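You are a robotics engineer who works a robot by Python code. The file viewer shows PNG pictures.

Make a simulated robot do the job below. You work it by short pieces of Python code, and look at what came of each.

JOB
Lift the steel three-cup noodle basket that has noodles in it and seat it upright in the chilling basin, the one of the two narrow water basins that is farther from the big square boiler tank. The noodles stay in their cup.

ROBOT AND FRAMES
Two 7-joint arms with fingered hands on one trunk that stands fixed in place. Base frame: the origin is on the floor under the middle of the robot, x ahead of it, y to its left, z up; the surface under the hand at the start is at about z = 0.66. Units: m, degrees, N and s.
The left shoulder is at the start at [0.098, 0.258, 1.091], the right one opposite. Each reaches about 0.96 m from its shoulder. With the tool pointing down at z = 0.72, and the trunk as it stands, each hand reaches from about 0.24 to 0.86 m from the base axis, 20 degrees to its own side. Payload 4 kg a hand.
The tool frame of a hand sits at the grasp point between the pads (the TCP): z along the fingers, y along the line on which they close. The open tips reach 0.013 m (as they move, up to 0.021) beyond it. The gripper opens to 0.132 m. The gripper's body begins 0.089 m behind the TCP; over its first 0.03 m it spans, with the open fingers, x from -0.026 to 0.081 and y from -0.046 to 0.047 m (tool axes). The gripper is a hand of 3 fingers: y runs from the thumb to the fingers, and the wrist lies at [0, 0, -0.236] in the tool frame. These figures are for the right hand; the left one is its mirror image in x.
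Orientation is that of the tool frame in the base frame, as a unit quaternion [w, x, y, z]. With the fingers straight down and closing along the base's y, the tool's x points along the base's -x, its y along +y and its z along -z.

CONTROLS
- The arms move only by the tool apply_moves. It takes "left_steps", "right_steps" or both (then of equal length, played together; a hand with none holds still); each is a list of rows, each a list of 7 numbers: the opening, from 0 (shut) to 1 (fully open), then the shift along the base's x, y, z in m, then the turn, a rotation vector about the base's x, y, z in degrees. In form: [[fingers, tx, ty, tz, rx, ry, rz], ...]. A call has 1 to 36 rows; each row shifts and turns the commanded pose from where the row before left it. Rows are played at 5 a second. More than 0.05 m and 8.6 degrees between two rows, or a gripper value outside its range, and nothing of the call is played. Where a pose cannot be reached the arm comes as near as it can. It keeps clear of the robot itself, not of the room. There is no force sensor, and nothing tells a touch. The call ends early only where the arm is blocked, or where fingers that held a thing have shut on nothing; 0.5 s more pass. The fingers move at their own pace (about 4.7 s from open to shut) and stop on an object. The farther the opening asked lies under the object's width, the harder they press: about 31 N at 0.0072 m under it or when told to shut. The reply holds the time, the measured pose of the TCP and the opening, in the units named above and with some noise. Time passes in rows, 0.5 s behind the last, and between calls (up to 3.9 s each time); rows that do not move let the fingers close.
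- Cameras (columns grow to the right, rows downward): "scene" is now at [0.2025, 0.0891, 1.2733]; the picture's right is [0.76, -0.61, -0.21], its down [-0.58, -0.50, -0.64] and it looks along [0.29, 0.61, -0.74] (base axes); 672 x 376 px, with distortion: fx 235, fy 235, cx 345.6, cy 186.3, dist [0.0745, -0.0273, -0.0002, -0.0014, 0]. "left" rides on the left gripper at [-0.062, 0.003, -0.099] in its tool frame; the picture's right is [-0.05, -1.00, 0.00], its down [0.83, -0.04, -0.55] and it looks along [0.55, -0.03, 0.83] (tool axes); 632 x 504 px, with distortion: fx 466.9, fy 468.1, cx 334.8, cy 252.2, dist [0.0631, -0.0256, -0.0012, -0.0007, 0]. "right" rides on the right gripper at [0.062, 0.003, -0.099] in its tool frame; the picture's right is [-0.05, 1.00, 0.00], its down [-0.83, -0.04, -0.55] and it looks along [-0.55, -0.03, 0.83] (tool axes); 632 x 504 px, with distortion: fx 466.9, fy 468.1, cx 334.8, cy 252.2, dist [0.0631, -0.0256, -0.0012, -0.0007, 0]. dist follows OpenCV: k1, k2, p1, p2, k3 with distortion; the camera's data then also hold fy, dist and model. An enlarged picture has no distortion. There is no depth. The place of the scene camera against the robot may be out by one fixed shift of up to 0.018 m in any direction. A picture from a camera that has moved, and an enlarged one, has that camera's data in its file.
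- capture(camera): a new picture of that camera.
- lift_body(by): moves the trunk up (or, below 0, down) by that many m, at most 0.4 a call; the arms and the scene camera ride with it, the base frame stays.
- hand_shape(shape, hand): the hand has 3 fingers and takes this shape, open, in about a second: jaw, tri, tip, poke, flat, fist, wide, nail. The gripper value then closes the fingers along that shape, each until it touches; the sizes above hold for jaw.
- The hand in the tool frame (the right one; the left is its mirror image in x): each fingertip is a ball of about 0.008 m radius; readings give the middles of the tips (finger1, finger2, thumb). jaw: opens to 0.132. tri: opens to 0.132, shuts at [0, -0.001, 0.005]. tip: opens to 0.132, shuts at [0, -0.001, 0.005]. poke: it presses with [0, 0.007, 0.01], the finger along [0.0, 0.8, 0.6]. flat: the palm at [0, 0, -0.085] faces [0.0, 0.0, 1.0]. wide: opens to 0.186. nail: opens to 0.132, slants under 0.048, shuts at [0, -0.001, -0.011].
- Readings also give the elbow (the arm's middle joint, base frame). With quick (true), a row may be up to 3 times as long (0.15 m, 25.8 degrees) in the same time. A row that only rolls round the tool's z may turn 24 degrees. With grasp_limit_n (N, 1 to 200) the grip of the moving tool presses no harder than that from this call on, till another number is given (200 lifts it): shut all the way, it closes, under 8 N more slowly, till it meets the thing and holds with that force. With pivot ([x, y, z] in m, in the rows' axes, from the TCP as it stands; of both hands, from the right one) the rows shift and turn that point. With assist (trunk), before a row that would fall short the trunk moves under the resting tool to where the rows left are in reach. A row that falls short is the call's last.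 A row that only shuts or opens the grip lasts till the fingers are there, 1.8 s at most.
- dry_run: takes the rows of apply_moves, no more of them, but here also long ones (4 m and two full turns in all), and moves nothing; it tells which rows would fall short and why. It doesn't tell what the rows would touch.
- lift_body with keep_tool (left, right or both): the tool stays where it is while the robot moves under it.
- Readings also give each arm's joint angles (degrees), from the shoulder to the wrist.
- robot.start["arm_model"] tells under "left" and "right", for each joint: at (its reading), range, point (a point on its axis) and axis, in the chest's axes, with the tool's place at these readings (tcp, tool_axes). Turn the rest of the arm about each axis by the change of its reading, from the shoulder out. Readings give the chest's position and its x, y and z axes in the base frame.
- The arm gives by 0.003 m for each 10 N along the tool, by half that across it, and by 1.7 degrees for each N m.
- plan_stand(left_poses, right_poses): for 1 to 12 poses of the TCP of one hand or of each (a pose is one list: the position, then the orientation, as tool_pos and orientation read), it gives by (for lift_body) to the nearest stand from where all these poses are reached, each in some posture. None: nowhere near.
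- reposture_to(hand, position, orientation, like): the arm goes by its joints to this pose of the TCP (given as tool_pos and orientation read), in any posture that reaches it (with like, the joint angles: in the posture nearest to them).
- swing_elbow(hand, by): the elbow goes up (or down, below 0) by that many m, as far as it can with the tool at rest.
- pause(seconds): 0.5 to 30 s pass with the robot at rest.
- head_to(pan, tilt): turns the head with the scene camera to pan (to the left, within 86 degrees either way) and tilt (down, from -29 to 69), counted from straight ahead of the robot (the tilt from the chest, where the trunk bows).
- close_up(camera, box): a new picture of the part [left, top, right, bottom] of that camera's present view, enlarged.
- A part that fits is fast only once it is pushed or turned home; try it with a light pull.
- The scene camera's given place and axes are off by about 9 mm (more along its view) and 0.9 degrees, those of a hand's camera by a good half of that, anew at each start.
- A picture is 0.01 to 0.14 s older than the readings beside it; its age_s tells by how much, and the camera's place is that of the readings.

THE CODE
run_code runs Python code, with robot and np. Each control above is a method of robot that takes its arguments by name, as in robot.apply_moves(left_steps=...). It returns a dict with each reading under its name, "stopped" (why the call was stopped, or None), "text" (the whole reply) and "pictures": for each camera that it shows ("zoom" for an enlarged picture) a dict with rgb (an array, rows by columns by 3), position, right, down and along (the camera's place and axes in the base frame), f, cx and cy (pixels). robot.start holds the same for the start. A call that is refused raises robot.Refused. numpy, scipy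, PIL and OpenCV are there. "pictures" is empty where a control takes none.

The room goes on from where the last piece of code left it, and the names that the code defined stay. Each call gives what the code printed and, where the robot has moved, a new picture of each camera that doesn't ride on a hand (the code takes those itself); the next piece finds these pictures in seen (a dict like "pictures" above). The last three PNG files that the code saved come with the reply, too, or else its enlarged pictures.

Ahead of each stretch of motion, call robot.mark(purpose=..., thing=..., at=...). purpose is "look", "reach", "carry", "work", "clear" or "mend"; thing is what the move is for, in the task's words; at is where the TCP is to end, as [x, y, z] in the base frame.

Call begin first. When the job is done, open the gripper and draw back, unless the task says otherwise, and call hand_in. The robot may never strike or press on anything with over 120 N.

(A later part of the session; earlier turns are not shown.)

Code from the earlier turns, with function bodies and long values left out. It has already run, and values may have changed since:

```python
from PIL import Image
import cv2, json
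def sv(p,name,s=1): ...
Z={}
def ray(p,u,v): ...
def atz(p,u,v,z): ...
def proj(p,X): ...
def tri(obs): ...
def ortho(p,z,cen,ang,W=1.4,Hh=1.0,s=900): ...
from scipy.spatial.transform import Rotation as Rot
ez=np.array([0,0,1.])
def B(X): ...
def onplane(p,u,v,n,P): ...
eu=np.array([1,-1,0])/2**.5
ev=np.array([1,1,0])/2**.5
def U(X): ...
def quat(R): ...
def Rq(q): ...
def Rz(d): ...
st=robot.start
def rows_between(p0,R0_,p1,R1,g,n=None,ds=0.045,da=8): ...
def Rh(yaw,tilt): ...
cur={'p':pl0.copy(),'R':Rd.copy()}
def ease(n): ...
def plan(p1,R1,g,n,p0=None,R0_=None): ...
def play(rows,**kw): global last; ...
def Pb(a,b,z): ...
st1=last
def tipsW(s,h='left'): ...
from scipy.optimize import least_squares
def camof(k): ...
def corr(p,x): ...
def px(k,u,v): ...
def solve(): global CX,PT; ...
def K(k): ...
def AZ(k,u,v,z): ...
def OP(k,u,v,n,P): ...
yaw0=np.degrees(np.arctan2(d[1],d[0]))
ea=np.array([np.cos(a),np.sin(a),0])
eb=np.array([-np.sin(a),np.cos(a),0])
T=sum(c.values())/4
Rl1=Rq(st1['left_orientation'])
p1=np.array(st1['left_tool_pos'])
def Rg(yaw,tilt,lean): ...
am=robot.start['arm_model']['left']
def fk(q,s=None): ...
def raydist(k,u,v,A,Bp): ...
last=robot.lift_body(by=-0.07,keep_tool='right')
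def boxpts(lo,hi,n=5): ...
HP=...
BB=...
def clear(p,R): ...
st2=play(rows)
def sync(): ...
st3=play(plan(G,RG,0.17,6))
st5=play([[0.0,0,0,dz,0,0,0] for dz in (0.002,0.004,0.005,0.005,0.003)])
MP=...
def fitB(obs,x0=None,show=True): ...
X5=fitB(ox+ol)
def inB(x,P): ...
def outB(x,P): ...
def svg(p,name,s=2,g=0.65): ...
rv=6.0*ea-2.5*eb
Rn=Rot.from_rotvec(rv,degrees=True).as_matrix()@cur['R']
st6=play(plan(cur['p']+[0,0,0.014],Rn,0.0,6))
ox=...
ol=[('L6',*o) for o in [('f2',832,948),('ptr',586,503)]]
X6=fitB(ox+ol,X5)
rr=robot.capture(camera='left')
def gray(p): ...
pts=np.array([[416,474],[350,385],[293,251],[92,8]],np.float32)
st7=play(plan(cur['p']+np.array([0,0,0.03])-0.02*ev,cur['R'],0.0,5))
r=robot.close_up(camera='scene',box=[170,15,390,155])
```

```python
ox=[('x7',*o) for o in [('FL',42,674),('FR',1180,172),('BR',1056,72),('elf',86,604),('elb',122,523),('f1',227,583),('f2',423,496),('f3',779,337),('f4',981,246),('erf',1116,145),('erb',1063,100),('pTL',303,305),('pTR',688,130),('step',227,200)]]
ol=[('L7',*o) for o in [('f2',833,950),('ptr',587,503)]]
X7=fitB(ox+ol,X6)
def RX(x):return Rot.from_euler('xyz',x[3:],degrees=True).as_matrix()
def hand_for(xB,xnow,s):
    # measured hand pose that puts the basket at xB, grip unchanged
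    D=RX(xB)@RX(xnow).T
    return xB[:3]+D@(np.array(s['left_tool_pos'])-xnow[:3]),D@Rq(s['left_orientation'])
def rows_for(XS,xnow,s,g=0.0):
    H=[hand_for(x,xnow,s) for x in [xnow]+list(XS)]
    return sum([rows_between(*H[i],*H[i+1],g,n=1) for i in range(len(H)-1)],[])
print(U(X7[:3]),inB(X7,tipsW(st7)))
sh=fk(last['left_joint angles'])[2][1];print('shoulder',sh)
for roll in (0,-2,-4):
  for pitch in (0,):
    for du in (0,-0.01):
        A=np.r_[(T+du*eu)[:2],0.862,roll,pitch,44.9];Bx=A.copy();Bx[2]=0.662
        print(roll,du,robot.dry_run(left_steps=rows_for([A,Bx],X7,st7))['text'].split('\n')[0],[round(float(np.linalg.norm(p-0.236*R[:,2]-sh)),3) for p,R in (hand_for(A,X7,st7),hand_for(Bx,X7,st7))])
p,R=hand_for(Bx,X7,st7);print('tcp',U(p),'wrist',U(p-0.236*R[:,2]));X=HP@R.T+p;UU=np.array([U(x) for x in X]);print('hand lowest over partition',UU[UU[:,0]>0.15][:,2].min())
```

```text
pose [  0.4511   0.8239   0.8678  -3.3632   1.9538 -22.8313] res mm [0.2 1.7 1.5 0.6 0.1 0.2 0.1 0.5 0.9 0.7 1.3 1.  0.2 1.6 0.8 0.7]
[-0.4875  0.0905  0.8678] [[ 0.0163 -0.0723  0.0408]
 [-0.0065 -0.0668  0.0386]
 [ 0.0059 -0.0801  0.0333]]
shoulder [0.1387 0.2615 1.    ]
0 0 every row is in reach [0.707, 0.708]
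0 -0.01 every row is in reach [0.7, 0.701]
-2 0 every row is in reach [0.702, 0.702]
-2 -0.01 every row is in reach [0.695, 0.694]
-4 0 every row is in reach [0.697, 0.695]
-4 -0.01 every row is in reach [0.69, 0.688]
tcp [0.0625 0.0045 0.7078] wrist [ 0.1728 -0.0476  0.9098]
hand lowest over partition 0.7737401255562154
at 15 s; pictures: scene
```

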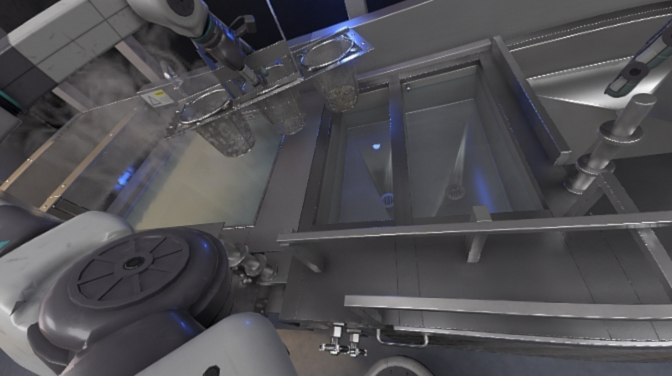

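```python
r=robot.close_up(camera='scene',box=[0,0,260,146]); Z['fa']=r['pictures']['zoom']
_,_,J=fk(last['left_joint angles']);off=np.array(last['left_tool_pos'])-fk(last['left_joint angles'])[0];print('fk off',off)
im=cv2.resize(np.asarray(Z['fa']['rgb']).astype('uint8'),None,fx=2,fy=2)
for A_,B_ in((3,4),(4,5),(5,6)):
    P_=proj(K('fa'),[J[A_],J[B_]])*2;cv2.line(im,tuple(P_[0].astype(int)),tuple(P_[1].astype(int)),(255,0,0),2)
Image.fromarray(im).save('fa.png')
def ik_step(q,p,R,s):
    q=np.array(q,float)
    for _ in range(8):
        p0,R0_,_=fk(q,s);e=np.r_[p-p0,Rot.from_matrix(R@R0_.T).as_rotvec()]
        if np.linalg.norm(e)<1e-4:break
        Jm=np.zeros((6,7))
        for i in range(7):
            q2=q.copy();q2[i]+=0.01;p1_,R1_,_=fk(q2,s);Jm[:,i]=np.r_[p1_-p0,Rot.from_matrix(R1_@R0_.T).as_rotvec()]/np.radians(0.01)
        q+=np.degrees(Jm.T@np.linalg.solve(Jm@Jm.T+1e-4*np.eye(6),e))
    return q
def sim(s,rows):
    q=np.array(s['left_joint angles'],float);p,R,_=fk(q,s);out=[]
    for r in rows:
        p=p+r[1:4];R=Rot.from_rotvec(r[4:],degrees=True).as_matrix()@R;q=ik_step(q,p,R,s);out.append(q.copy())
    return out
for s0,s1 in((st,st1),(st2,st3),(st5,st7)):
    q=sim(s0,rows_between(s0['left_tool_pos'],Rq(s0['left_orientation']),s1['left_tool_pos'],Rq(s1['left_orientation']),0,n=10))[-1];print(np.round(q,1),s1['left_joint angles'])
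def distB(x,P):
    X=inB(x,P)+[0,0,0.821]
    return min(np.linalg.norm(np.maximum(0,np.maximum(np.array(lo)-X,X-np.array(hi))),axis=1).min() for lo,hi in BB)
def sm(t):t=np.clip(t,0,1);return t*t*(3-2*t)
def path(XE,n,ydelay=0.0):
    XS=[]
    for t in np.arange(1,n+1)/n:
        x=X7+(XE-X7)*sm(t);x[2]=X7[2]+(XE[2]-X7[2])*sm((t-0.3)/0.7);x[:2]=X7[:2]+(XE-X7)[:2]*sm(t/(1-ydelay));XS.append(x)
    return XS
for roll,pitch,du,yd in((-1.5,0,-0.006,0),(-1.5,0,0,0.1),(-3.4,0,0,0.1),(-5,0,0,0.1)):
    XE=np.r_[(T+du*eu)[:2],0.84,roll,pitch,44.9];XS=path(XE,24,yd);qs=sim(st7,rows_for(XS,X7,st7))
    d=[]
    for x,q in zip(XS,qs):
        J=fk(q,st7)[2];d.append(distB(x,np.linspace(J[4],J[5],30)+off))
    print(roll,du,yd,np.round(d[11::2],3),np.round(qs[-1]),J[3])
```

```text
fk off [ 0.0045  0.0025 -0.0032]
[  58.1  112.8  -27.5   95.4  -81.3   98.  -126. ] [56.9, 113.1, -26.3, 95.1, -80.9, 98.1, -125.9]
[  76.1  122.1  -63.    92.2  -81.2   60.9 -140.9] [76.2, 122.3, -62.7, 92.3, -81.1, 61.1, -140.9]
[  79.1  129.4  -58.7   98.9  -81.1   61.5 -138.4] [80.2, 129.1, -59.5, 99.2, -82.0, 61.8, -138.3]
-1.5 -0.006 0 [0.093 0.083 0.075 0.066 0.057 0.049 0.046] [-46. 167.  39.  29. -71. 104. -46.] [0.4598 0.3195 1.099 ]
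-1.5 0 0.1 [0.087 0.077 0.068 0.059 0.05  0.044 0.043] [-48. 168.  43.  26. -75. 105. -47.] [0.4635 0.3136 1.0898]
-3.4 0 0.1 [0.089 0.079 0.071 0.062 0.053 0.048 0.046] [-46. 166.  43.  30. -74. 104. -46.] [0.4589 0.3242 1.0992]
-5 0 0.1 [0.09  0.081 0.073 0.064 0.056 0.051 0.049] [-45. 164.  43.  32. -73. 102. -44.] [0.4548 0.3326 1.1065]
at 15 s; pictures: fa.png
```

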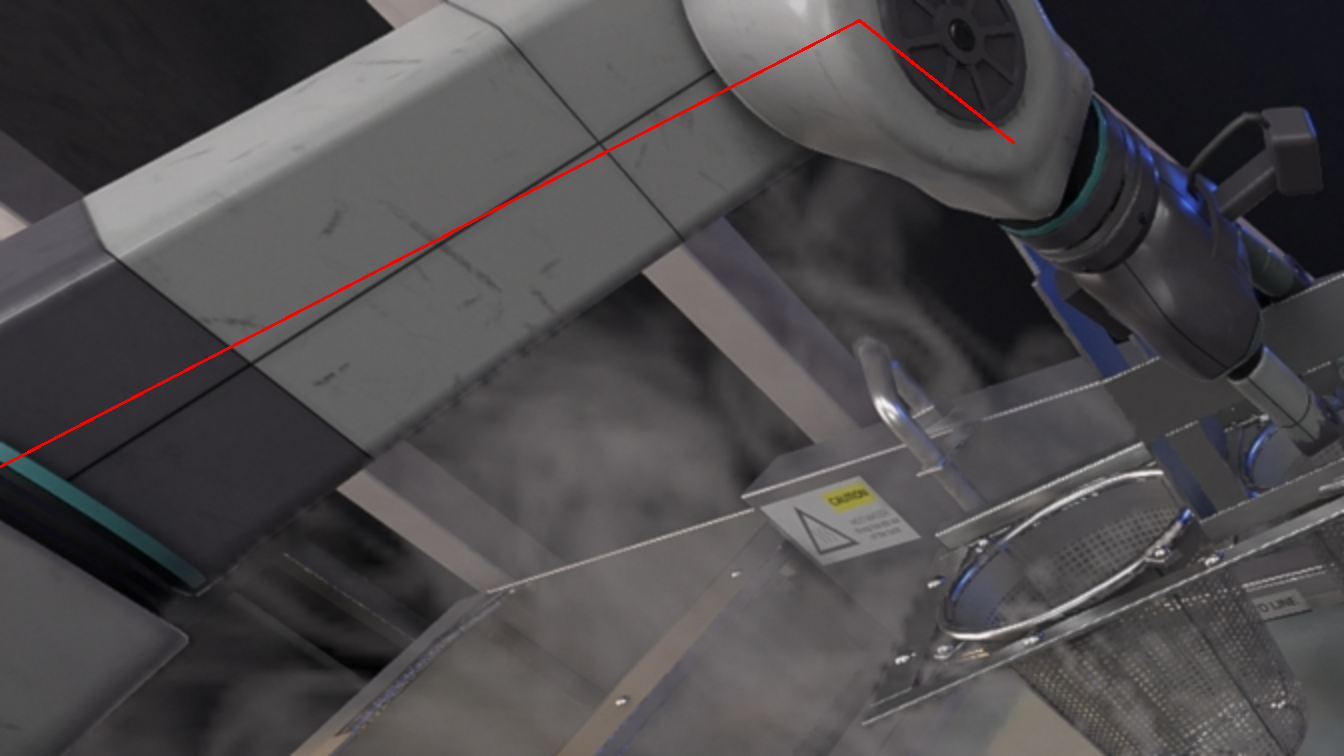

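```python
XE=np.r_[(T-0.006*eu)[:2],0.84,-2,0,44.9];XS=path(XE,26,0.0)
XS2=XS+[XE-np.r_[0,0,dz,0,0,0] for dz in np.linspace(0.02,0.18,9)]
dr=robot.dry_run(left_steps=rows_for(XS2,X7,st7));print({k:v for k,v in dr.items() if k!='pictures'})
lo_,hi_=np.array(am['range']).T
def swivel(J):
    n=J[5]-J[1];n/=np.linalg.norm(n);up=ez-n*n[2];up/=np.linalg.norm(up);lf=np.cross(up,n);e=J[3]-J[1]
    return np.degrees(np.arctan2(e@up,e@lf))
def ik_sw(p,R,sw,q0,s):
    def res(q):
        p0,R0_,J=fk(q,s);return np.r_[(p0+off-p)*1e3,Rot.from_matrix(R@R0_.T).as_rotvec(degrees=True)*3,(swivel(J)-sw+180)%360-180]
    r=least_squares(res,q0,bounds=(lo_,hi_),max_nfev=60);return r.x,r.cost
print('now swivel',swivel(fk(last['left_joint angles'])[2]))
for i in (8,12,16,20,25,29,34):
    x=XS2[i];p,R=hand_for(x,X7,st7);print('row',i,U(x[:3]),x[3:])
    for sw in (-60,-30,0,30,60,90,120):
        for q0 in ([110,20,-70,40,-70,90,-50],[10,130,0,70,-70,90,-70]):
            q,cst=ik_sw(p,R,sw,q0,st7)
            if cst<1:
                J=fk(q,st7)[2];print('  sw',sw,np.round(q),'clr',round(distB(x,np.linspace(J[4],J[5],30)+off),3),J[3])
```

```text
{'stopped': None, 'text': 'every row is in reach\nleft fingertips at the last pose, as now bent (base frame): [[0.789, 0.379, 0.704], [0.768, 0.367, 0.7], [0.786, 0.365, 0.696]]', 'every row is in reach': '', 'left fingertips at the last pose, as now bent (base frame)': [[0.789, 0.379, 0.704], [0.768, 0.367, 0.7], [0.786, 0.365, 0.696]]}
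now swivel 14.101940097521924
row 8 [-0.3544  0.0655  0.8675] [-2.9863  1.4136 -4.1027]
  sw -30 [  20.   72.   39.  107. -132.  114. -108.] clr 0.111 [0.159  0.5911 0.9147]
  sw 0 [  78.  103.  -39.  105. -108.   92.  -95.] clr 0.131 [0.1072 0.5973 1.0511]
  sw 0 [  78.  103.  -39.  105. -108.   92.  -95.] clr 0.131 [0.1072 0.5973 1.0511]
  sw 30 [ 43. 126. -25. 105. -87.  68. -92.] clr 0.147 [0.1018 0.5444 1.1869]
  sw 30 [ 43. 126. -25. 105. -87.  68. -92.] clr 0.147 [0.1018 0.5444 1.1869]
row 12 [-0.2468  0.0453  0.8623] [-2.6816  0.9769 11.0344]
  sw 0 [ 142.   75. -103.   96. -114.  107.  -70.] clr 0.073 [0.244  0.5822 1.0494]
  sw 0 [ -38.  105.   77.   96. -114.  107.  -71.] clr 0.073 [0.244  0.5821 1.0494]
  sw 30 [  5. 124.  16.  95. -90.  84. -66.] clr 0.104 [0.2286 0.5384 1.1777]
row 16 [-0.1391  0.025   0.8537] [-2.3769  0.5403 26.1714]
  sw 0 [ 125.   53.  -89.   77. -117.  115.  -54.] clr 0.026 [0.3626 0.514  1.0496]
  sw 0 [ -55.  127.   91.   77. -117.  115.  -54.] clr 0.026 [0.3626 0.5139 1.0496]
  sw 30 [ 154.   44. -136.   76.  -89.   96.  -49.] clr 0.066 [0.3489 0.4817 1.1539]
  sw 30 [-26. 136.  44.  76. -89.  96. -50.] clr 0.066 [0.3489 0.4817 1.1538]
row 20 [-0.0526  0.0088  0.8451] [-2.1319  0.189  38.3488]
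  sw 30 [ 139.   28. -126.   51.  -88.  104.  -44.] clr 0.045 [0.4267 0.401  1.1184]
row 25 [-0.006 -0.     0.84 ] [-2.   0.  44.9]
  sw 30 [ 130.   17. -122.   30.  -89.  108.  -45.] clr 0.035 [0.461  0.3338 1.0854]
row 29 [-0.006 -0.     0.76 ] [-2.   0.  44.9]
  sw 0 [ 112.   22.  -78.   35. -129.  113.  -43.] clr 0.022 [0.4661 0.3573 1.0023]
  sw 30 [ 125.   18. -122.   33.  -88.  102.  -41.] clr 0.051 [0.4661 0.3417 1.0524]
row 34 [-0.006 -0.     0.66 ] [-2.   0.  44.9]
  sw 0 [ 104.   20.  -76.   32. -132.  105.  -41.] clr 0.042 [0.4661 0.346  0.9548]
  sw 30 [ 115.   16. -122.   29.  -89.   95.  -38.] clr 0.069 [0.4726 0.3312 0.9984]
at 15 s; pictures: scene
```

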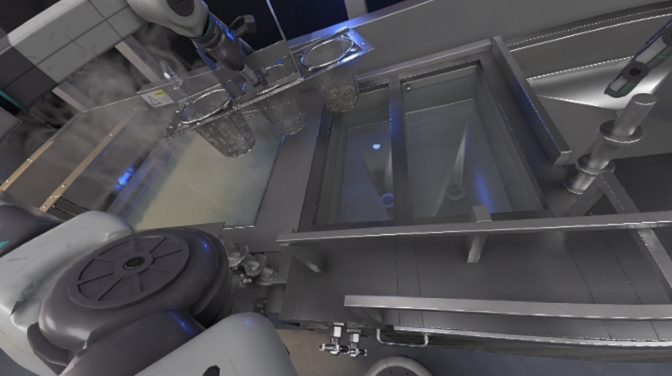

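```python
J=fk(last['left_joint angles'])[2]+off
print([raydist('fa',u,v,J[5],J[4]) for u,v in ((85,197),(372,458),(443,0),(683,243),(760,125))])
def clr(x,q,s=st7):
    J=fk(q,s)[2];return distB(x,np.linspace(J[4],J[5],30)+off)
for roll in (-3.5,-7):
  print('roll',roll)
  for du,z,yw in ((-0.2,.855,5),(-0.1,.845,17),(-0.04,.835,25),(-0.006,.83,30),(-0.006,.8,33),(-0.006,.76,38),(-0.006,.72,43),(-0.006,.69,45),(-0.006,.662,45)):
    x=np.r_[(T+du*eu)[:2],z,roll,0.5,yw];p,R=hand_for(x,X7,st7);o=[]
    for sw in (-15,0,15,30,42):
        q,cst=ik_sw(p,R,sw,[115+sw*.6,30,-85-sw*1.3,55,-115+sw,100,-50],st7)
        o.append(f'{clr(x,q):.3f}/J6 {q[5]:.0f}/J3 {q[2]:.0f}' if cst<1 else '---')
    print(du,z,yw,o)
```

```text
[(np.float64(0.0373), np.float64(0.19)), (np.float64(0.0293), np.float64(0.196)), (np.float64(0.0424), np.float64(0.095)), (np.float64(0.0219), np.float64(0.092)), (np.float64(0.0071), np.float64(0.05))]
roll -3.5
-0.2 0.855 5 ['---', '0.063/J6 108/J3 -97', '0.078/J6 96/J3 -138', '---', '---']
-0.1 0.845 17 ['---', '0.030/J6 114/J3 -86', '0.049/J6 104/J3 -112', '0.074/J6 93/J3 -135', '---']
-0.04 0.835 25 ['---', '0.021/J6 115/J3 -84', '0.039/J6 106/J3 -106', '0.062/J6 97/J3 -127', '0.079/J6 90/J3 -142']
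-0.006 0.83 30 ['---', '0.020/J6 115/J3 -83', '0.036/J6 108/J3 -104', '0.055/J6 100/J3 -124', '0.070/J6 94/J3 -139']
-0.006 0.8 33 ['---', '0.021/J6 114/J3 -83', '0.038/J6 106/J3 -104', '0.057/J6 99/J3 -124', '0.072/J6 93/J3 -139']
-0.006 0.76 38 ['---', '0.025/J6 112/J3 -82', '0.043/J6 105/J3 -103', '0.060/J6 98/J3 -124', '0.073/J6 93/J3 -139']
-0.006 0.72 43 ['0.018/J6 114/J3 -60', '0.032/J6 109/J3 -80', '0.048/J6 103/J3 -102', '0.063/J6 97/J3 -123', '0.074/J6 92/J3 -140']
-0.006 0.69 45 ['0.024/J6 112/J3 -59', '0.038/J6 107/J3 -79', '0.053/J6 102/J3 -101', '0.067/J6 96/J3 -123', '0.077/J6 91/J3 -140']
-0.006 0.662 45 ['0.031/J6 109/J3 -58', '0.044/J6 105/J3 -78', '0.058/J6 100/J3 -100', '0.071/J6 94/J3 -123', '0.081/J6 90/J3 -141']
roll -7
-0.2 0.855 5 ['---', '0.068/J6 106/J3 -102', '---', '---', '---']
-0.1 0.845 17 ['---', '0.034/J6 111/J3 -88', '0.055/J6 101/J3 -115', '0.080/J6 90/J3 -137', '---']
-0.04 0.835 25 ['---', '0.025/J6 113/J3 -85', '0.045/J6 104/J3 -108', '0.068/J6 95/J3 -129', '0.085/J6 88/J3 -144']
-0.006 0.83 30 ['---', '0.023/J6 113/J3 -84', '0.041/J6 105/J3 -105', '0.061/J6 97/J3 -126', '0.077/J6 91/J3 -141']
-0.006 0.8 33 ['---', '0.025/J6 112/J3 -84', '0.045/J6 104/J3 -105', '0.064/J6 96/J3 -125', '0.079/J6 90/J3 -141']
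-0.006 0.76 38 ['---', '0.031/J6 110/J3 -83', '0.050/J6 103/J3 -104', '0.067/J6 95/J3 -125', '0.080/J6 90/J3 -141']
-0.006 0.72 43 ['0.022/J6 113/J3 -62', '0.038/J6 107/J3 -82', '0.055/J6 101/J3 -104', '0.071/J6 94/J3 -125', '0.083/J6 89/J3 -141']
-0.006 0.69 45 ['0.028/J6 111/J3 -61', '0.044/J6 105/J3 -81', '0.060/J6 99/J3 -103', '0.075/J6 93/J3 -124', '0.086/J6 88/J3 -141']
-0.006 0.662 45 ['0.035/J6 108/J3 -61', '0.050/J6 103/J3 -81', '0.065/J6 97/J3 -102', '0.080/J6 91/J3 -124', '0.090/J6 86/J3 -141']
at 15 s; pictures: none, as the robot has not moved
```

```python
print('box corner',tri([(K('L0'),*px('L0',275,422)),(K('t'),*px('t',352,130))]))
def simq(q,s,rows):
    q=np.array(q,float);p,R,_=fk(q,s);out=[]
    for r in rows:
        p=p+r[1:4];R=Rot.from_rotvec(r[4:],degrees=True).as_matrix()@R;q=ik_step(q,p,R,s);out.append(q.copy())
    return out
# replay of an earlier dry run, to validate the model
g=Pb(0,-0.074,0.85);P=T+0.074*eu
for tilt in (0,10):
    W=[(p1,Rl1),(g+[0,0,0.1],Rh(yaw0,tilt)),(g,Rh(yaw0,tilt)),(g+[0,0,0.06],Rh(yaw0,tilt)),(np.array([P[0],P[1],0.91]),Rh(45,tilt)),(np.array([P[0],P[1],0.69]),Rh(45,tilt))]
    qs=simq(st1['left_joint angles'],st1,sum([rows_between(*W[i],*W[i+1],0.5) for i in range(len(W)-1)],[]))
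    print(tilt);print(np.round(qs[7::2]))
XM=np.r_[(T-0.17*eu+0.02*ev)[:2],0.855,-4,1,5];XS=path(XM,18)
rows=rows_for(XS,X7,st7)
for sw in (14,7,0,-7,-14):
    q,cst=ik_sw(np.array(st7['left_tool_pos']),Rq(st7['left_orientation']),sw,st7['left_joint angles'],st7)
    qs=simq(q,st7,rows)
    print('sw',sw,np.round(q),fk(q,st7)[2][3],'->',np.round(qs[8]),np.round(qs[11]),np.round(qs[-1]),round(swivel(fk(qs[-1],st7)[2])),round(clr(XM,qs[-1]),3))
```

```text
box corner (array([0.1448, 0.527 , 0.8136]), [0.00018080297389733074, 0.00018080297389733477])
0
[[  46.   98.  -41.   63.  -79.   84. -151.]
 [  48.   98.  -33.   62.  -84.   93. -151.]
 [  50.   86.  -20.   67.  -99.  102. -128.]
 [  61.   72.  -20.   70. -112.  110. -108.]
 [  71.   61.  -24.   68. -121.  114.  -91.]
 [  78.   49.  -27.   63. -128.  115.  -75.]
 [  86.   37.  -30.   53. -136.  114.  -61.]
 [  95.   24.  -31.   34. -143.  108.  -49.]
 [  87.   24.  -31.   35. -143.  101.  -49.]
 [  82.   22.  -31.   29. -144.   92.  -50.]]
10
[[  56.  104.  -54.   74.  -82.   72. -145.]
 [  57.  105.  -47.   74.  -84.   80. -145.]
 [  54.   94.  -32.   77.  -97.   92. -122.]
 [  62.   75.  -25.   78. -116.  107. -104.]
 [  73.   61.  -29.   73. -127.  115.  -88.]
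 [  81.   47.  -32.   64. -136.  118.  -74.]
 [  90.   33.  -34.   49. -144.  117.  -62.]
 [ 108.   13.  -30.    6. -159.  104.  -56.]
 [ 103.   11.  -35.    1. -153.   94.  -56.]
 [  88.   11.    3.   16. -188.   94.  -56.]]
sw 14 [  80.  129.  -59.   99.  -82.   62. -138.] [-0.0147  0.5431  1.1161] -> [ 57. 112. -26. 107. -98.  81. -95.] [  15.  107.   18.  104. -102.   91.  -79.] [ -6. 126.  29.  96. -90.  85. -63.] 29 0.1
sw 7 [  89.  126.  -61.   99.  -88.   68. -138.] [-0.0164  0.5532  1.0847] -> [  74.  104.  -36.  108. -105.   90.  -96.] [  75.   80.  -26.  106. -123.  112.  -87.] [  85.   60.  -33.  100. -138.  124.  -80.] -26 0.063
sw 0 [  98.  123.  -65.   99.  -93.   73. -138.] [-0.0145  0.5616  1.0529] -> [  90.  100.  -48.  108. -109.   94.  -98.] [  90.   82.  -44.  106. -119.  109.  -85.] [  95.   64.  -47.   99. -129.  120.  -75.] -18 0.063
sw -7 [ 109.  121.  -69.   99.  -98.   79. -138.] [-0.009   0.5682  1.021 ] -> [ 104.   99.  -60.  108. -111.   96.  -99.] [ 104.   83.  -59.  106. -117.  107.  -84.] [ 105.   67.  -60.   98. -124.  116.  -72.] -12 0.063
sw -14 [ 120.  119.  -74.   99. -103.   84. -139.] [-0.      0.5729  0.9895] -> [ 117.   98.  -72.  108. -112.   98.  -99.] [ 116.   84.  -72.  105. -116.  106.  -84.] [ 116.   68.  -73.   98. -119.  112.  -70.] -7 0.064
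at 15 s; pictures: none, as the robot has not moved
```

```python
from scipy.interpolate import PchipInterpolator
def mk(u,v,z,roll,pitch,yw):return np.r_[(T+u*eu+v*ev)[:2],z,roll,pitch,yw]
keys=[X7,mk(-0.32,0.06,0.864,-3.5,1.6,-4),mk(-0.15,0.02,0.856,-3.8,1.0,16),mk(-0.04,0.003,0.846,-3.8,0.6,29),mk(-0.008,0,0.825,-3.5,0.4,35),mk(-0.006,0,0.78,-3,0.3,40)]
def spline(keys,n):
    Kk=np.array(keys);d=np.r_[0,np.cumsum(np.hypot(np.linalg.norm(np.diff(Kk[:,:3],axis=0),axis=1),0.15*np.radians(np.diff(Kk[:,5]))))]
    return list(PchipInterpolator(d/d[-1],Kk)(sm(np.arange(1,n+1)/n)))
XS=spline(keys,32);XD=spline([keys[-1],mk(-0.006,0,0.72,-2,0,44.9),mk(-0.006,0,0.661,-1,0,44.9)],10)
rows=rows_for(XS+XD,X7,st7);print(np.abs(np.array(rows)).max(0))
BBall=BB+[([-.298,-.102,.815],[.298,.102,.836])]
def dist_all(x,P):
    X=inB(x,P)+[0,0,0.821]
    return min(np.linalg.norm(np.maximum(0,np.maximum(np.array(lo)-X,X-np.array(hi))),axis=1).min() for lo,hi in BBall)
for sw in (-20,-25,-30,-35):
    q,cst=ik_sw(np.array(st7['left_tool_pos']),Rq(st7['left_orientation']),sw,st7['left_joint angles'],st7)
    qs=simq(q,st7,rows);print('sw',sw,cst,np.round(q),fk(q,st7)[2][3])
    for i in (6,9,12,15,18,21,24,27,31,36,41):
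        J=fk(qs[i],st7)[2]+off;x=(XS+XD)[i]
        print('   ',i,np.round(qs[i]),'sw',round(swivel(J)),'fore',round(dist_all(x,np.linspace(J[4],J[5],30)),3),'upper',round(dist_all(x,np.r_[np.linspace(J[1],J[3],20),np.linspace(J[3],J[4],8)]),3),J[3])
```

```text
[0.     0.0171 0.0211 0.0181 0.2501 0.21   2.9141]
sw -20 2.9577800837973797e-25 [ 131.  118.  -80.   99. -107.   89. -140.] [0.0103 0.5754 0.9633]
    6 [ 129.  111.  -80.  105. -111.   93. -121.] sw -16 fore 0.152 upper 0.175 [0.0548 0.5927 0.9751]
    9 [ 128.  102.  -81.  106. -114.   98. -105.] sw -12 fore 0.136 upper 0.141 [0.1062 0.603  0.9906]
    12 [ 127.   89.  -83.  104. -116.  104.  -88.] sw -8 fore 0.109 upper 0.141 [0.1794 0.6029 1.009 ]
    15 [ 125.   74.  -84.   98. -117.  110.  -72.] sw -5 fore 0.073 upper 0.136 [0.2614 0.5827 1.0256]
    18 [ 124.   60.  -84.   87. -117.  114.  -60.] sw -2 fore 0.041 upper 0.093 [0.3381 0.5411 1.0366]
    21 [ 122.   45.  -85.   72. -118.  116.  -53.] sw -1 fore 0.023 upper 0.065 [0.4006 0.4832 1.0423]
    24 [ 121.   32.  -85.   55. -120.  116.  -49.] sw 1 fore 0.017 upper 0.053 [0.4439 0.4184 1.0422]
    27 [ 118.   27.  -85.   45. -121.  114.  -46.] sw 3 fore 0.02 upper 0.049 [0.4593 0.388  1.0291]
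    31 [ 116.   25.  -85.   42. -121.  112.  -44.] sw 3 fore 0.024 upper 0.051 [0.4631 0.3806 1.0171]
    36 [ 111.   21.  -86.   34. -122.  108.  -41.] sw 5 fore 0.035 upper 0.062 [0.4712 0.3574 0.9902]
    41 [ 106.   18.  -86.   28. -123.  103.  -41.] sw 8 fore 0.047 upper 0.083 [0.4742 0.3386 0.9621]
sw -25 1.9040141505450959e-22 [ 140.  118.  -84.  100. -111.   92. -142.] [0.0208 0.5763 0.9422]
    6 [ 139.  111.  -87.  105. -114.   96. -123.] sw -19 fore 0.151 upper 0.165 [0.062  0.593  0.9582]
    9 [ 138.  102.  -89.  107. -116.   99. -106.] sw -14 fore 0.135 upper 0.133 [0.1098 0.6031 0.9807]
    12 [ 136.   89.  -92.  104. -116.  104.  -88.] sw -8 fore 0.109 upper 0.142 [0.1791 0.6029 1.0099]
    15 [ 133.   74.  -93.   98. -114.  108.  -72.] sw -2 fore 0.074 upper 0.137 [0.2586 0.5824 1.0374]
    18 [ 130.   59.  -94.   87. -113.  111.  -59.] sw 2 fore 0.043 upper 0.096 [0.3344 0.5404 1.0549]
    21 [ 128.   45.  -94.   72. -112.  112.  -51.] sw 5 fore 0.027 upper 0.069 [0.3973 0.4821 1.062 ]
    24 [ 125.   32.  -93.   54. -113.  113.  -47.] sw 7 fore 0.023 upper 0.058 [0.4417 0.4169 1.0589]
    27 [ 122.   26.  -94.   45. -113.  111.  -45.] sw 9 fore 0.026 upper 0.056 [0.4582 0.3862 1.0432]
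    31 [ 119.   25.  -94.   42. -114.  110.  -43.] sw 9 fore 0.03 upper 0.059 [0.4627 0.3787 1.0303]
    36 [ 114.   21.  -95.   33. -114.  106.  -40.] sw 11 fore 0.04 upper 0.07 [0.4718 0.3552 1.0004]
    41 [ 109.   18.  -95.   28. -115.  101.  -40.] sw 14 fore 0.052 upper 0.09 [0.4755 0.3362 0.9699]
sw -30 3.8028972940823826e-26 [ 149.  118.  -89.  100. -115.   96. -143.] [0.0328 0.5761 0.9218]
    6 [ 148.  111.  -94.  105. -117.   98. -124.] sw -23 fore 0.149 upper 0.155 [0.0702 0.5925 0.9413]
    9 [ 147.  102.  -98.  107. -117.  101. -107.] sw -16 fore 0.133 upper 0.125 [0.1138 0.6028 0.9705]
    12 [ 145.   89. -101.  104. -116.  104.  -88.] sw -8 fore 0.109 upper 0.143 [0.1788 0.6029 1.011 ]
    15 [ 142.   74. -103.   98. -112.  106.  -71.] sw 1 fore 0.075 upper 0.139 [0.2558 0.5816 1.0498]
    18 [ 137.   59. -103.   86. -109.  108.  -58.] sw 7 fore 0.048 upper 0.1 [0.3309 0.5382 1.0738]
    21 [ 133.   44. -103.   71. -106.  109.  -50.] sw 11 fore 0.034 upper 0.077 [0.394  0.479  1.0819]
    24 [ 129.   31. -102.   54. -106.  109.  -46.] sw 13 fore 0.031 upper 0.067 [0.4394 0.4137 1.0755]
    27 [ 125.   26. -102.   44. -106.  108.  -44.] sw 15 fore 0.033 upper 0.066 [0.4571 0.3831 1.057 ]
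    31 [ 122.   24. -103.   41. -106.  107.  -42.] sw 15 fore 0.037 upper 0.068 [0.4622 0.3756 1.0431]
    36 [ 116.   20. -103.   33. -106.  104.  -40.] sw 17 fore 0.046 upper 0.079 [0.4724 0.3523 1.01  ]
    41 [ 111.   17. -104.   27. -107.  100.  -40.] sw 19 fore 0.057 upper 0.097 [0.4766 0.3333 0.9772]
sw -35 8.670891201928048e-27 [ 158.  118.  -94.  100. -119.  100. -145.] [0.0463 0.575  0.9025]
    6 [ 158.  112. -100.  106. -120.  101. -125.] sw -27 fore 0.146 upper 0.147 [0.0795 0.5911 0.9242]
    9 [ 157.  102. -106.  107. -119.  103. -108.] sw -19 fore 0.129 upper 0.116 [0.1184 0.6021 0.9594]
    12 [ 155.   89. -111.  104. -116.  103.  -88.] sw -7 fore 0.109 upper 0.144 [0.1785 0.6029 1.0122]
    15 [ 150.   73. -113.   97. -110.  104.  -70.] sw 4 fore 0.077 upper 0.141 [0.2529 0.58   1.0636]
    18 [ 144.   57. -113.   86. -104.  104.  -57.] sw 12 fore 0.054 upper 0.107 [0.3274 0.5343 1.0937]
    21 [ 138.   43. -111.   71. -100.  105.  -49.] sw 16 fore 0.043 upper 0.087 [0.3907 0.4739 1.1019]
    24 [ 133.   30. -111.   54.  -99.  106.  -46.] sw 19 fore 0.039 upper 0.077 [0.4371 0.4088 1.0918]
    27 [ 128.   25. -111.   44.  -98.  106.  -43.] sw 21 fore 0.041 upper 0.076 [0.456  0.3786 1.0703]
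    31 [ 125.   23. -111.   41.  -98.  104.  -42.] sw 21 fore 0.044 upper 0.078 [0.4616 0.3713 1.0555]
    36 [ 119.   19. -112.   32.  -98.  102.  -39.] sw 23 fore 0.052 upper 0.088 [0.4729 0.3486 1.0192]
    41 [ 113.   16. -112.   27.  -99.   98.  -40.] sw 25 fore 0.062 upper 0.104 [0.4776 0.3301 0.9839]
at 15 s; pictures: none, as the robot has not moved
```

```python
XM=mk(-0.2,0.03,0.858,-3.8,1.2,10)
cands={'straight':[X7,XM],'yawfirst':[X7,mk(-0.40,0.075,0.866,-3.5,1.7,-3),XM],'yawlate':[X7,mk(-0.30,0.05,0.864,-3.5,1.6,-14),XM],
'out':[X7,mk(-0.34,0.10,0.866,-3.5,1.6,-8),mk(-0.2,0.05,0.862,-3.8,1.2,10)],'in':[X7,mk(-0.36,0.0,0.862,-3.5,1.6,-8),mk(-0.2,0,0.858,-3.8,1.2,10)],
'outlate':[X7,mk(-0.32,0.10,0.866,-3.5,1.6,-15),mk(-0.18,0.05,0.862,-3.8,1.2,5)]}
for n,k in cands.items():
    XS=spline(k,18);qs=simq(st7['left_joint angles'],st7,rows_for(XS,X7,st7))
    print(n);print(np.round(np.array(qs)[4::2,[0,1,2,5]]).T,[round(fk(q,st7)[2][3][2],3) for q in qs[4::2]])
```

```text
straight
[[ 73.  66.  57.  34.   7.  -2.  -6.]
 [125. 121. 113. 100. 110. 118. 123.]
 [-50. -41. -27.   3.  24.  28.  30.]
 [ 66.  71.  81.  95.  92.  90.  89.]] [np.float64(1.128), np.float64(1.129), np.float64(1.113), np.float64(1.064), np.float64(1.113), np.float64(1.146), np.float64(1.158)]
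yawfirst
[[ 68.  60.  49.  20.   6.  -1.  -4.]
 [123. 117. 109. 104. 115. 121. 124.]
 [-46. -34. -18.  13.  21.  25.  27.]
 [ 69.  77.  87.  95.  90.  88.  88.]] [np.float64(1.132), np.float64(1.127), np.float64(1.103), np.float64(1.087), np.float64(1.136), np.float64(1.158), np.float64(1.167)]
yawlate
[[ 76.  71.  64.  53.  11.  -0.  -6.]
 [127. 123. 117. 106. 103. 116. 122.]
 [-53. -45. -35. -18.  24.  28.  30.]
 [ 64.  68.  74.  86.  94.  90.  89.]] [np.float64(1.124), np.float64(1.126), np.float64(1.119), np.float64(1.088), np.float64(1.082), np.float64(1.139), np.float64(1.156)]
out
[[ 71.  64.  54.  15.   3.  -4.  -8.]
 [122. 115. 106.  99. 112. 120. 123.]
 [-48. -37. -21.  22.  26.  29.  30.]
 [ 66.  73.  84.  94.  89.  88.  88.]] [np.float64(1.121), np.float64(1.113), np.float64(1.083), np.float64(1.06), np.float64(1.122), np.float64(1.148), np.float64(1.159)]
in
[[ 76.  71.  64.  51.  23.   7.   0.]
 [131. 129. 124. 115. 110. 120. 125.]
 [-53. -46. -36. -19.  10.  21.  24.]
 [ 64.  68.  75.  85.  94.  89.  88.]] [np.float64(1.135), np.float64(1.145), np.float64(1.148), np.float64(1.133), np.float64(1.12), np.float64(1.162), np.float64(1.177)]
outlate
[[ 73.  67.  59.  50.  69.  76.  79.]
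 [123. 116. 107.  82.  68.  60.  56.]
 [-50. -40. -27.  -1. -13. -19. -22.]
 [ 65.  70.  79. 104. 116. 122. 125.]] [np.float64(1.118), np.float64(1.111), np.float64(1.087), np.float64(0.969), np.float64(0.928), np.float64(0.917), np.float64(0.914)]
at 15 s; pictures: none, as the robot has not moved
```

```python
XM=mk(-0.16,0.03,0.860,-3.6,1.5,6)
def check(rows,XS,s,step=2):
    qs=simq(s['left_joint angles'],s,rows);o=np.array(s['left_tool_pos'])-fk(s['left_joint angles'],s)[0];m=1
    for i,(x,q) in enumerate(zip(XS,qs)):
        J=fk(q,s)[2]+o;f_=dist_all(x,np.linspace(J[4],J[5],30));u_=dist_all(x,np.r_[np.linspace(J[1],J[3],20),np.linspace(J[3],J[4],8)]);m=min(m,f_)
        if i%step==0 or i==len(qs)-1:print('   ',i,np.round(q),'sw',round(swivel(J)),'fore',round(f_,3),'upper',round(u_,3))
    return m
def carried(x,s0,s1):
    D=Rq(s1['left_orientation'])@Rq(s0['left_orientation']).T
    return np.r_[np.array(s1['left_tool_pos'])+D@(x[:3]-np.array(s0['left_tool_pos'])),Rot.from_matrix(D@RX(x)).as_euler('xyz',degrees=True)]
PF=hand_for(mk(-0.006,0,0.662,0,0,44.9),X7,st7)[0]
robot.mark(purpose='carry',thing='the noodle basket, to the chilling basin',at=[float(x) for x in PF])
last=st8=robot.swing_elbow(hand='left',by=-0.09);print(st8['text'][:520])
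X8=carried(X7,st7,st8);print(X8)
XS=spline([X8,XM],18);rows=rows_for(XS,X8,st8)
m=check(rows,XS,st8);txt=robot.dry_run(left_steps=rows)['text'];print(m,txt)
Z['L8']=robot.capture(camera='left')['pictures']['left'];fl_=cv2.calcOpticalFlowPyrLK(gray(Z['L7']),gray(Z['L8']),pts,None)[0]-pts;print(fl_)
if m>0.05 and txt.startswith('every') and np.abs(fl_).max()<8:
    st9=play(rows)
    Z['L9']=robot.capture(camera='left')['pictures']['left'];svg(Z['L9'],'l9.png',2,0.8)
    print(cv2.calcOpticalFlowPyrLK(gray(Z['L7']),gray(Z['L9']),pts,None)[0]-pts)
    Z['S9']=robot.capture(camera='scene')['pictures']['scene'];svg(Z['S9'],'s9.png',2,0.8)
```

```text
clock: 17.1
left_tool_pos: [0.4281, 0.7541, 0.9129]
left_orientation: [0.139, 0.223, 0.937, 0.229]
left_grip_width: 0.0018
left_shape: jaw
left_fingertips: [[-0.0119, 0.0018, 0.0035], [0.0123, 0.0062, 0.0038], [-0.0005, -0.0078, 0.0039]]
left_joint angles: [81.3, 128.8, -59.7, 99.2, -82.6, 62.4, -138.2]
left_elbow: [-0.0179, 0.5432, 1.1136]
right_tool_pos: [0.5634, 0.0582, 0.9721]
right_orientation: [-0.001, 0.0, 1.0, -0.001]
right_grip_width: 0.132
right_shape: jaw
right_fingertips: [[0.0124, 0.0744, 0.0051], [-0.
[  0.4508   0.8239   0.8683  -3.2407   1.8325 -22.7301]
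    0 [  81.  129.  -59.  100.  -83.   63. -137.] sw 13 fore 0.153 upper 0.318
    2 [  78.  127.  -56.  102.  -85.   64. -131.] sw 14 fore 0.153 upper 0.306
    4 [  74.  124.  -50.  104.  -89.   67. -120.] sw 15 fore 0.153 upper 0.284
    6 [  67.  119.  -40.  106.  -94.   73. -106.] sw 15 fore 0.152 upper 0.256
    8 [  57.  109.  -24.  106. -101.   84.  -94.] sw 9 fore 0.138 upper 0.219
    10 [  22.  104.   12.  104. -104.   92.  -83.] sw 8 fore 0.116 upper 0.192
    12 [  5. 117.  22. 100. -96.  86. -73.] sw 22 fore 0.11 upper 0.183
    14 [ -4. 125.  27.  95. -91.  85. -67.] sw 28 fore 0.105 upper 0.177
    16 [ -8. 129.  29.  93. -88.  85. -64.] sw 31 fore 0.103 upper 0.174
    17 [ -8. 130.  29.  92. -88.  85. -64.] sw 32 fore 0.102 upper 0.173
0.1024478455289399 every row is in reach
left fingertips at the last pose, as now bent (base frame): [[0.664, 0.479, 0.905], [0.641, 0.484, 0.902], [0.653, 0.471, 0.898]]
[[-1.468  -1.565 ]
 [-0.7928 -1.5651]
 [ 0.0497  0.122 ]
 [-0.4039 -3.597 ]]
clock: 21.8
left_tool_pos: [0.652, 0.4765, 0.9036]
left_orientation: [0.083, -0.015, 0.963, 0.255]
left_grip_width: 0.0018
left_shape: jaw
left_fingertips: [[-0.0119, 0.0027, 0.0032], [0.0119, 0.0062, 0.0028], [-0.0005, -0.0078, 0.0039]]
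left_joint angles: [109.0, 64.6, -63.7, 94.8, -124.2, 115.7, -72.9]
left_elbow: [0.3071, 0.5555, 1.0035]
right_tool_pos: [0.5641, 0.0579, 0.9717]
right_orientation: [-0.002, 0.0, 1.0, -0.001]
right_grip_width: 0.132
right_shape: jaw
right_fingertips: [[0.0124, 0.0744, 0.0051], [-0.0123, 0.0734, 0.0052], [0.0001, -0.0752, 0.004]]
right_joint angles: [118.5, 9.1, -64.0, 98.1, 100.0, -115.6, 2.5]
right_elbow: [0.4718, -0.2834, 1.0491]
left joints allow a turn about the tool's z of: [100.0, -240.0]
trunk travel left (down, up): [-0.067, 0.394]
chest position: [0.1083, 0.0031, 1.0122]
chest axes: [[0.919, -0.0014, -0.3943], [0.0, 1.0, -0.0036], [0.3943, 0.0033, 0.919]]
head pan, tilt: [52.2, 39.0]
cmd [0.6528 0.4746 0.9052] [ 0.0847 -0.0148  0.9631  0.2552]
[[-45.8622  70.1188]
 [  4.3043   3.7069]
 [  1.3627   0.1474]
 [  2.6834  12.0559]]
at 22 s; pictures: scene, l9.png, s9.png
```

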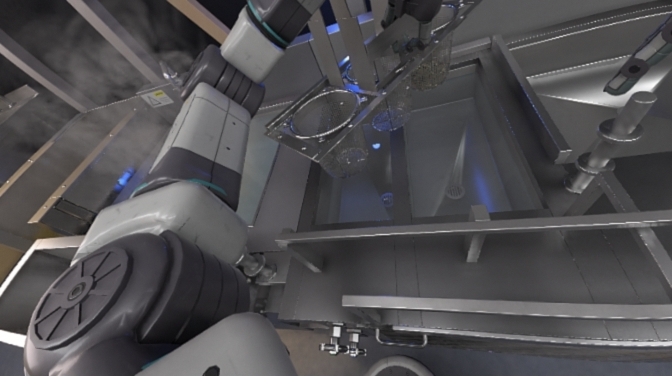

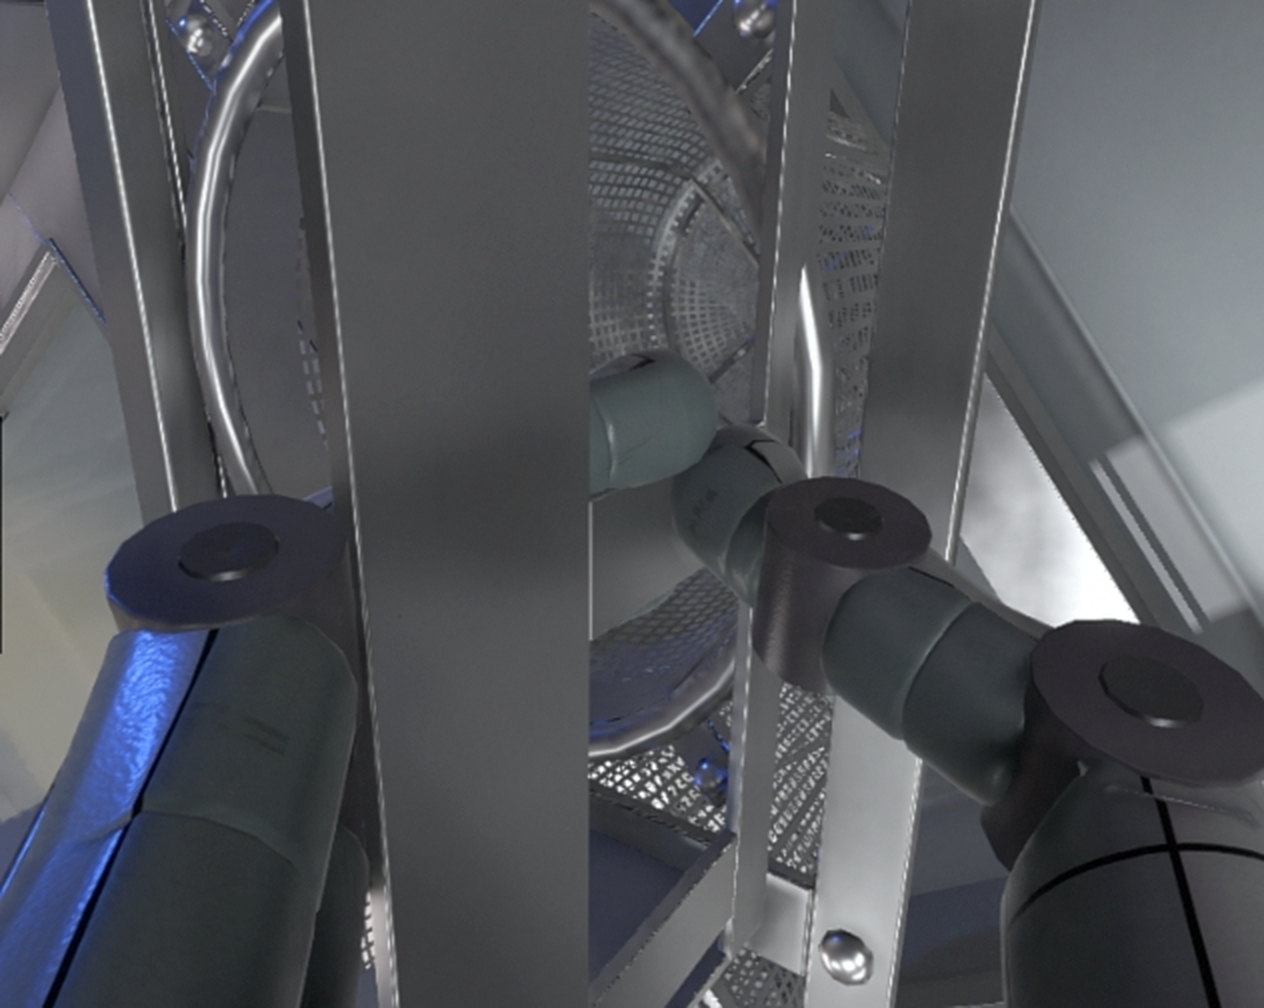

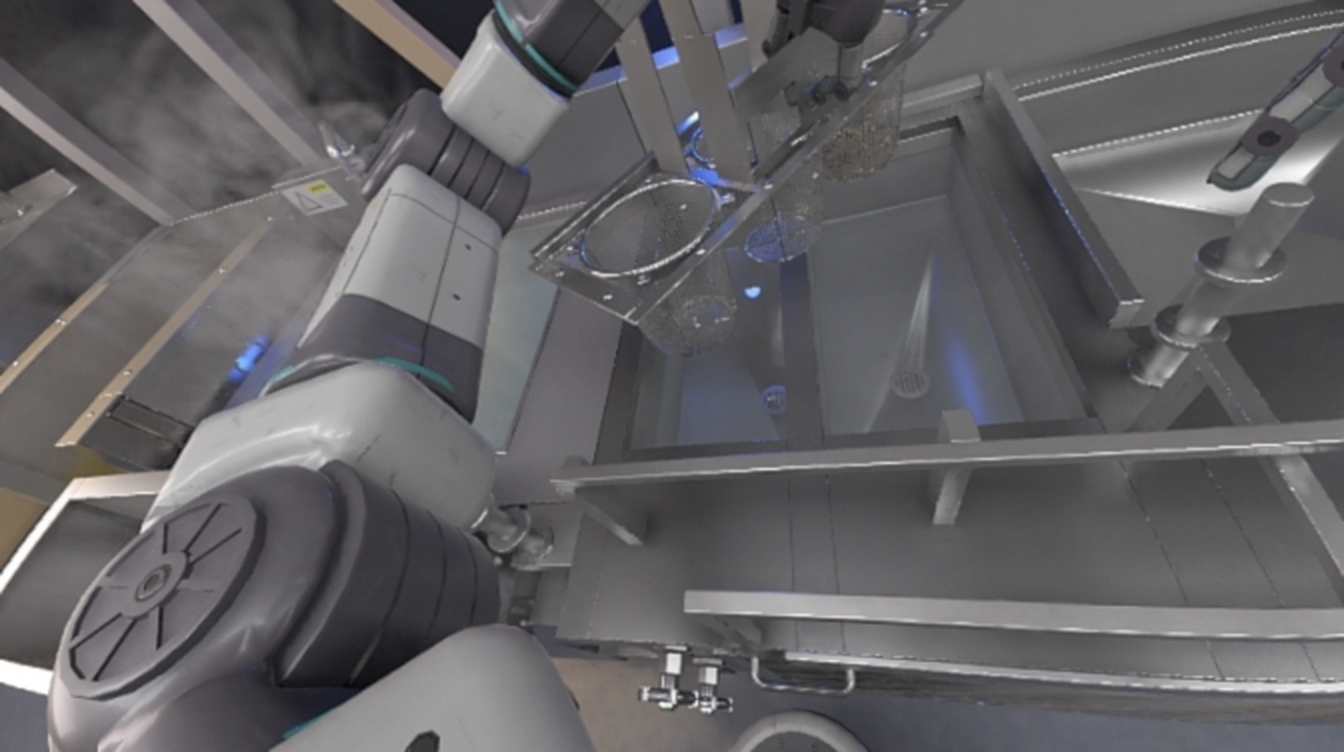

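```python
print(st8['stopped']);print(st8['text'][500:])
r=robot.close_up(camera='scene',box=[255,0,500,185]); Z['x9']=r['pictures']['zoom']; svg(Z['x9'],'zx9.png',2,0.8)
X9=carried(X8,st8,st9);print(X9,U(X9[:3]))
for n in MP: print(n,proj(K('x9'),outB(X9,MP[n]))*2,proj(K('L9'),outB(X9,MP[n]))*2)
J=fk(last['left_joint angles'])[2];print(swivel(J),clr(X9,last['left_joint angles'],last))
```

```text
None
.0744, 0.0051], [-0.0123, 0.0734, 0.0052], [0.0001, -0.0752, 0.004]]
right_joint angles: [118.2, 9.3, -64.2, 98.0, 99.8, -115.4, 2.1]
right_elbow: [0.472, -0.2848, 1.0472]
trunk travel left (down, up): [-0.067, 0.394]
chest position: [0.1058, 0.0054, 1.0147]
chest axes: [[0.9208, -0.002, -0.39], [0.0, 1.0, -0.005], [0.39, 0.0046, 0.9208]]
head pan, tilt: [52.2, 39.0]
[ 0.6392  0.5486  0.8587 -3.4169  1.3176  5.6726] [-0.1598  0.0289  0.8587]
FL [[418.6112 656.6112]] [[ 789.8271 1570.5928]]
FR [[1128.0864  -14.6816]] [[-180390.0398  894162.8678]]
BR [[834.0334  14.6293]] [[464.2894 -75.4785]]
BL [[203.4083 537.5106]] [[ 281.222  1136.2671]]
f1 [[558.6179 506.5281]] [[ 793.1294 1306.1392]]
f2 [[701.7153 372.1809]] [[840.9189 944.2129]]
f3 [[920.6787 166.6068]] [[1022.7279 -302.7588]]
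f4 [[1024.8277   68.8265]] [[763.7113  80.2453]]
elf [[363.0935 600.446 ]] [[ 610.8643 1396.9041]]
elb [[267.7776 550.5013]] [[ 388.0882 1208.3198]]
erf [[1024.5343    2.2778]] [[ -156.397  28146.5441]]
erb [[895.4741  14.5808]] [[769.4862 967.3123]]
pTL [[627.3191 182.647 ]] [[ 426.5918 1368.5743]]
pTR [[877.381  -24.3291]] [[ 256.8967 -872.7188]]
step [[586.0909  67.4321]] [[  16.6944 1805.8233]]
ptr [[782.4456 136.7387]] [[600.9589 502.6179]]
pbr [[795.7074 226.056 ]] [[772.7947 420.02  ]]
cup [[732.2837 473.785 ]] [[790.5585 295.2224]]
-11.206954104521042 0.06471722219470077
at 22 s; pictures: zx9.png
```

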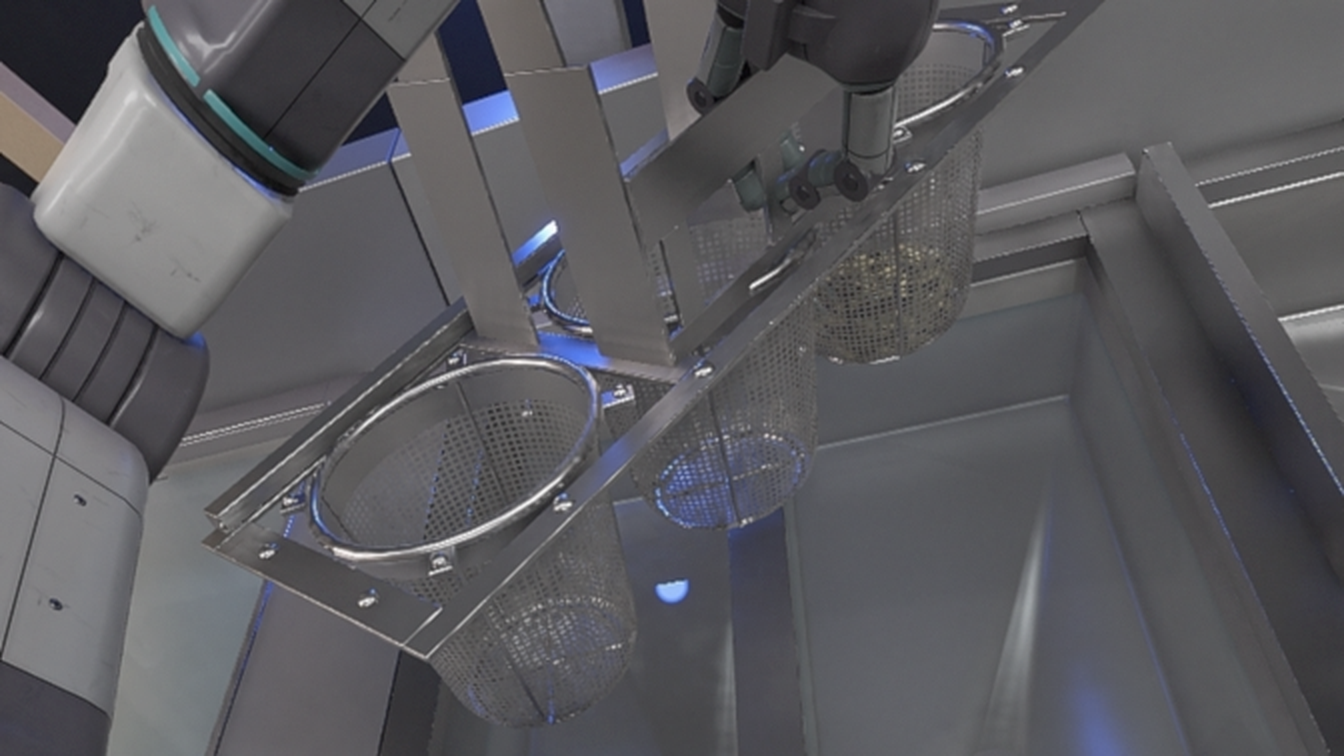

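```python
ox=[('x9',*o) for o in [('FL',425,657),('BL',203,542),('elf',367,600),('elb',267,552),('f1',562,505),('f2',702,371),('f3',915,167),('f4',1015,73),('erf',1010,9),('pTL',628,183),('step',586,67),('cup',731,478)]]
X9=fitB(ox+[('L9','f2',846,956),('L9','ptr',590,502)],X9)
last=st10=robot.swing_elbow(hand='left',by=0.15);print(st10['text'])
Z['L10']=robot.capture(camera='left')['pictures']['left'];svg(Z['L10'],'l10.png',2,0.8)
J=fk(last['left_joint angles'])[2];print(swivel(J),clr(X9,last['left_joint angles'],last))
```

```text
pose [ 0.6369  0.5496  0.8583 -3.8174  1.8596  6.9485] res mm [0.3 1.5 1.1 1.6 0.3 0.5 0.6 0.3 1.1 1.1 0.9 0.9 1.2 0.5]
clock: 24.7
left_tool_pos: [0.6519, 0.4767, 0.9039]
left_orientation: [0.084, -0.014, 0.963, 0.254]
left_grip_width: 0.0019
left_shape: jaw
left_fingertips: [[-0.0119, 0.0027, 0.0032], [0.0118, 0.0051, 0.0028], [-0.0005, -0.0078, 0.0039]]
left_joint angles: [121.9, 65.9, -80.8, 94.1, -117.8, 110.7, -69.9]
left_elbow: [0.3004, 0.5561, 1.0329]
right_tool_pos: [0.5639, 0.0579, 0.9719]
right_orientation: [-0.002, 0.0, 1.0, -0.001]
right_grip_width: 0.132
right_shape: jaw
right_fingertips: [[0.0124, 0.0744, 0.0051], [-0.0123, 0.0734, 0.0052], [0.0001, -0.0752, 0.004]]
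right_joint angles: [118.2, 9.2, -64.2, 98.1, 99.8, -115.4, 2.3]
right_elbow: [0.4755, -0.2876, 1.0494]
trunk travel left (down, up): [-0.068, 0.394]
chest position: [0.1074, 0.0035, 1.0143]
chest axes: [[0.9204, -0.0014, -0.3909], [0.0, 1.0, -0.0036], [0.3909, 0.0033, 0.9204]]
head pan, tilt: [52.2, 39.0]
-4.257465657948591 0.06638903103381821
at 25 s; pictures: scene, l10.png
```

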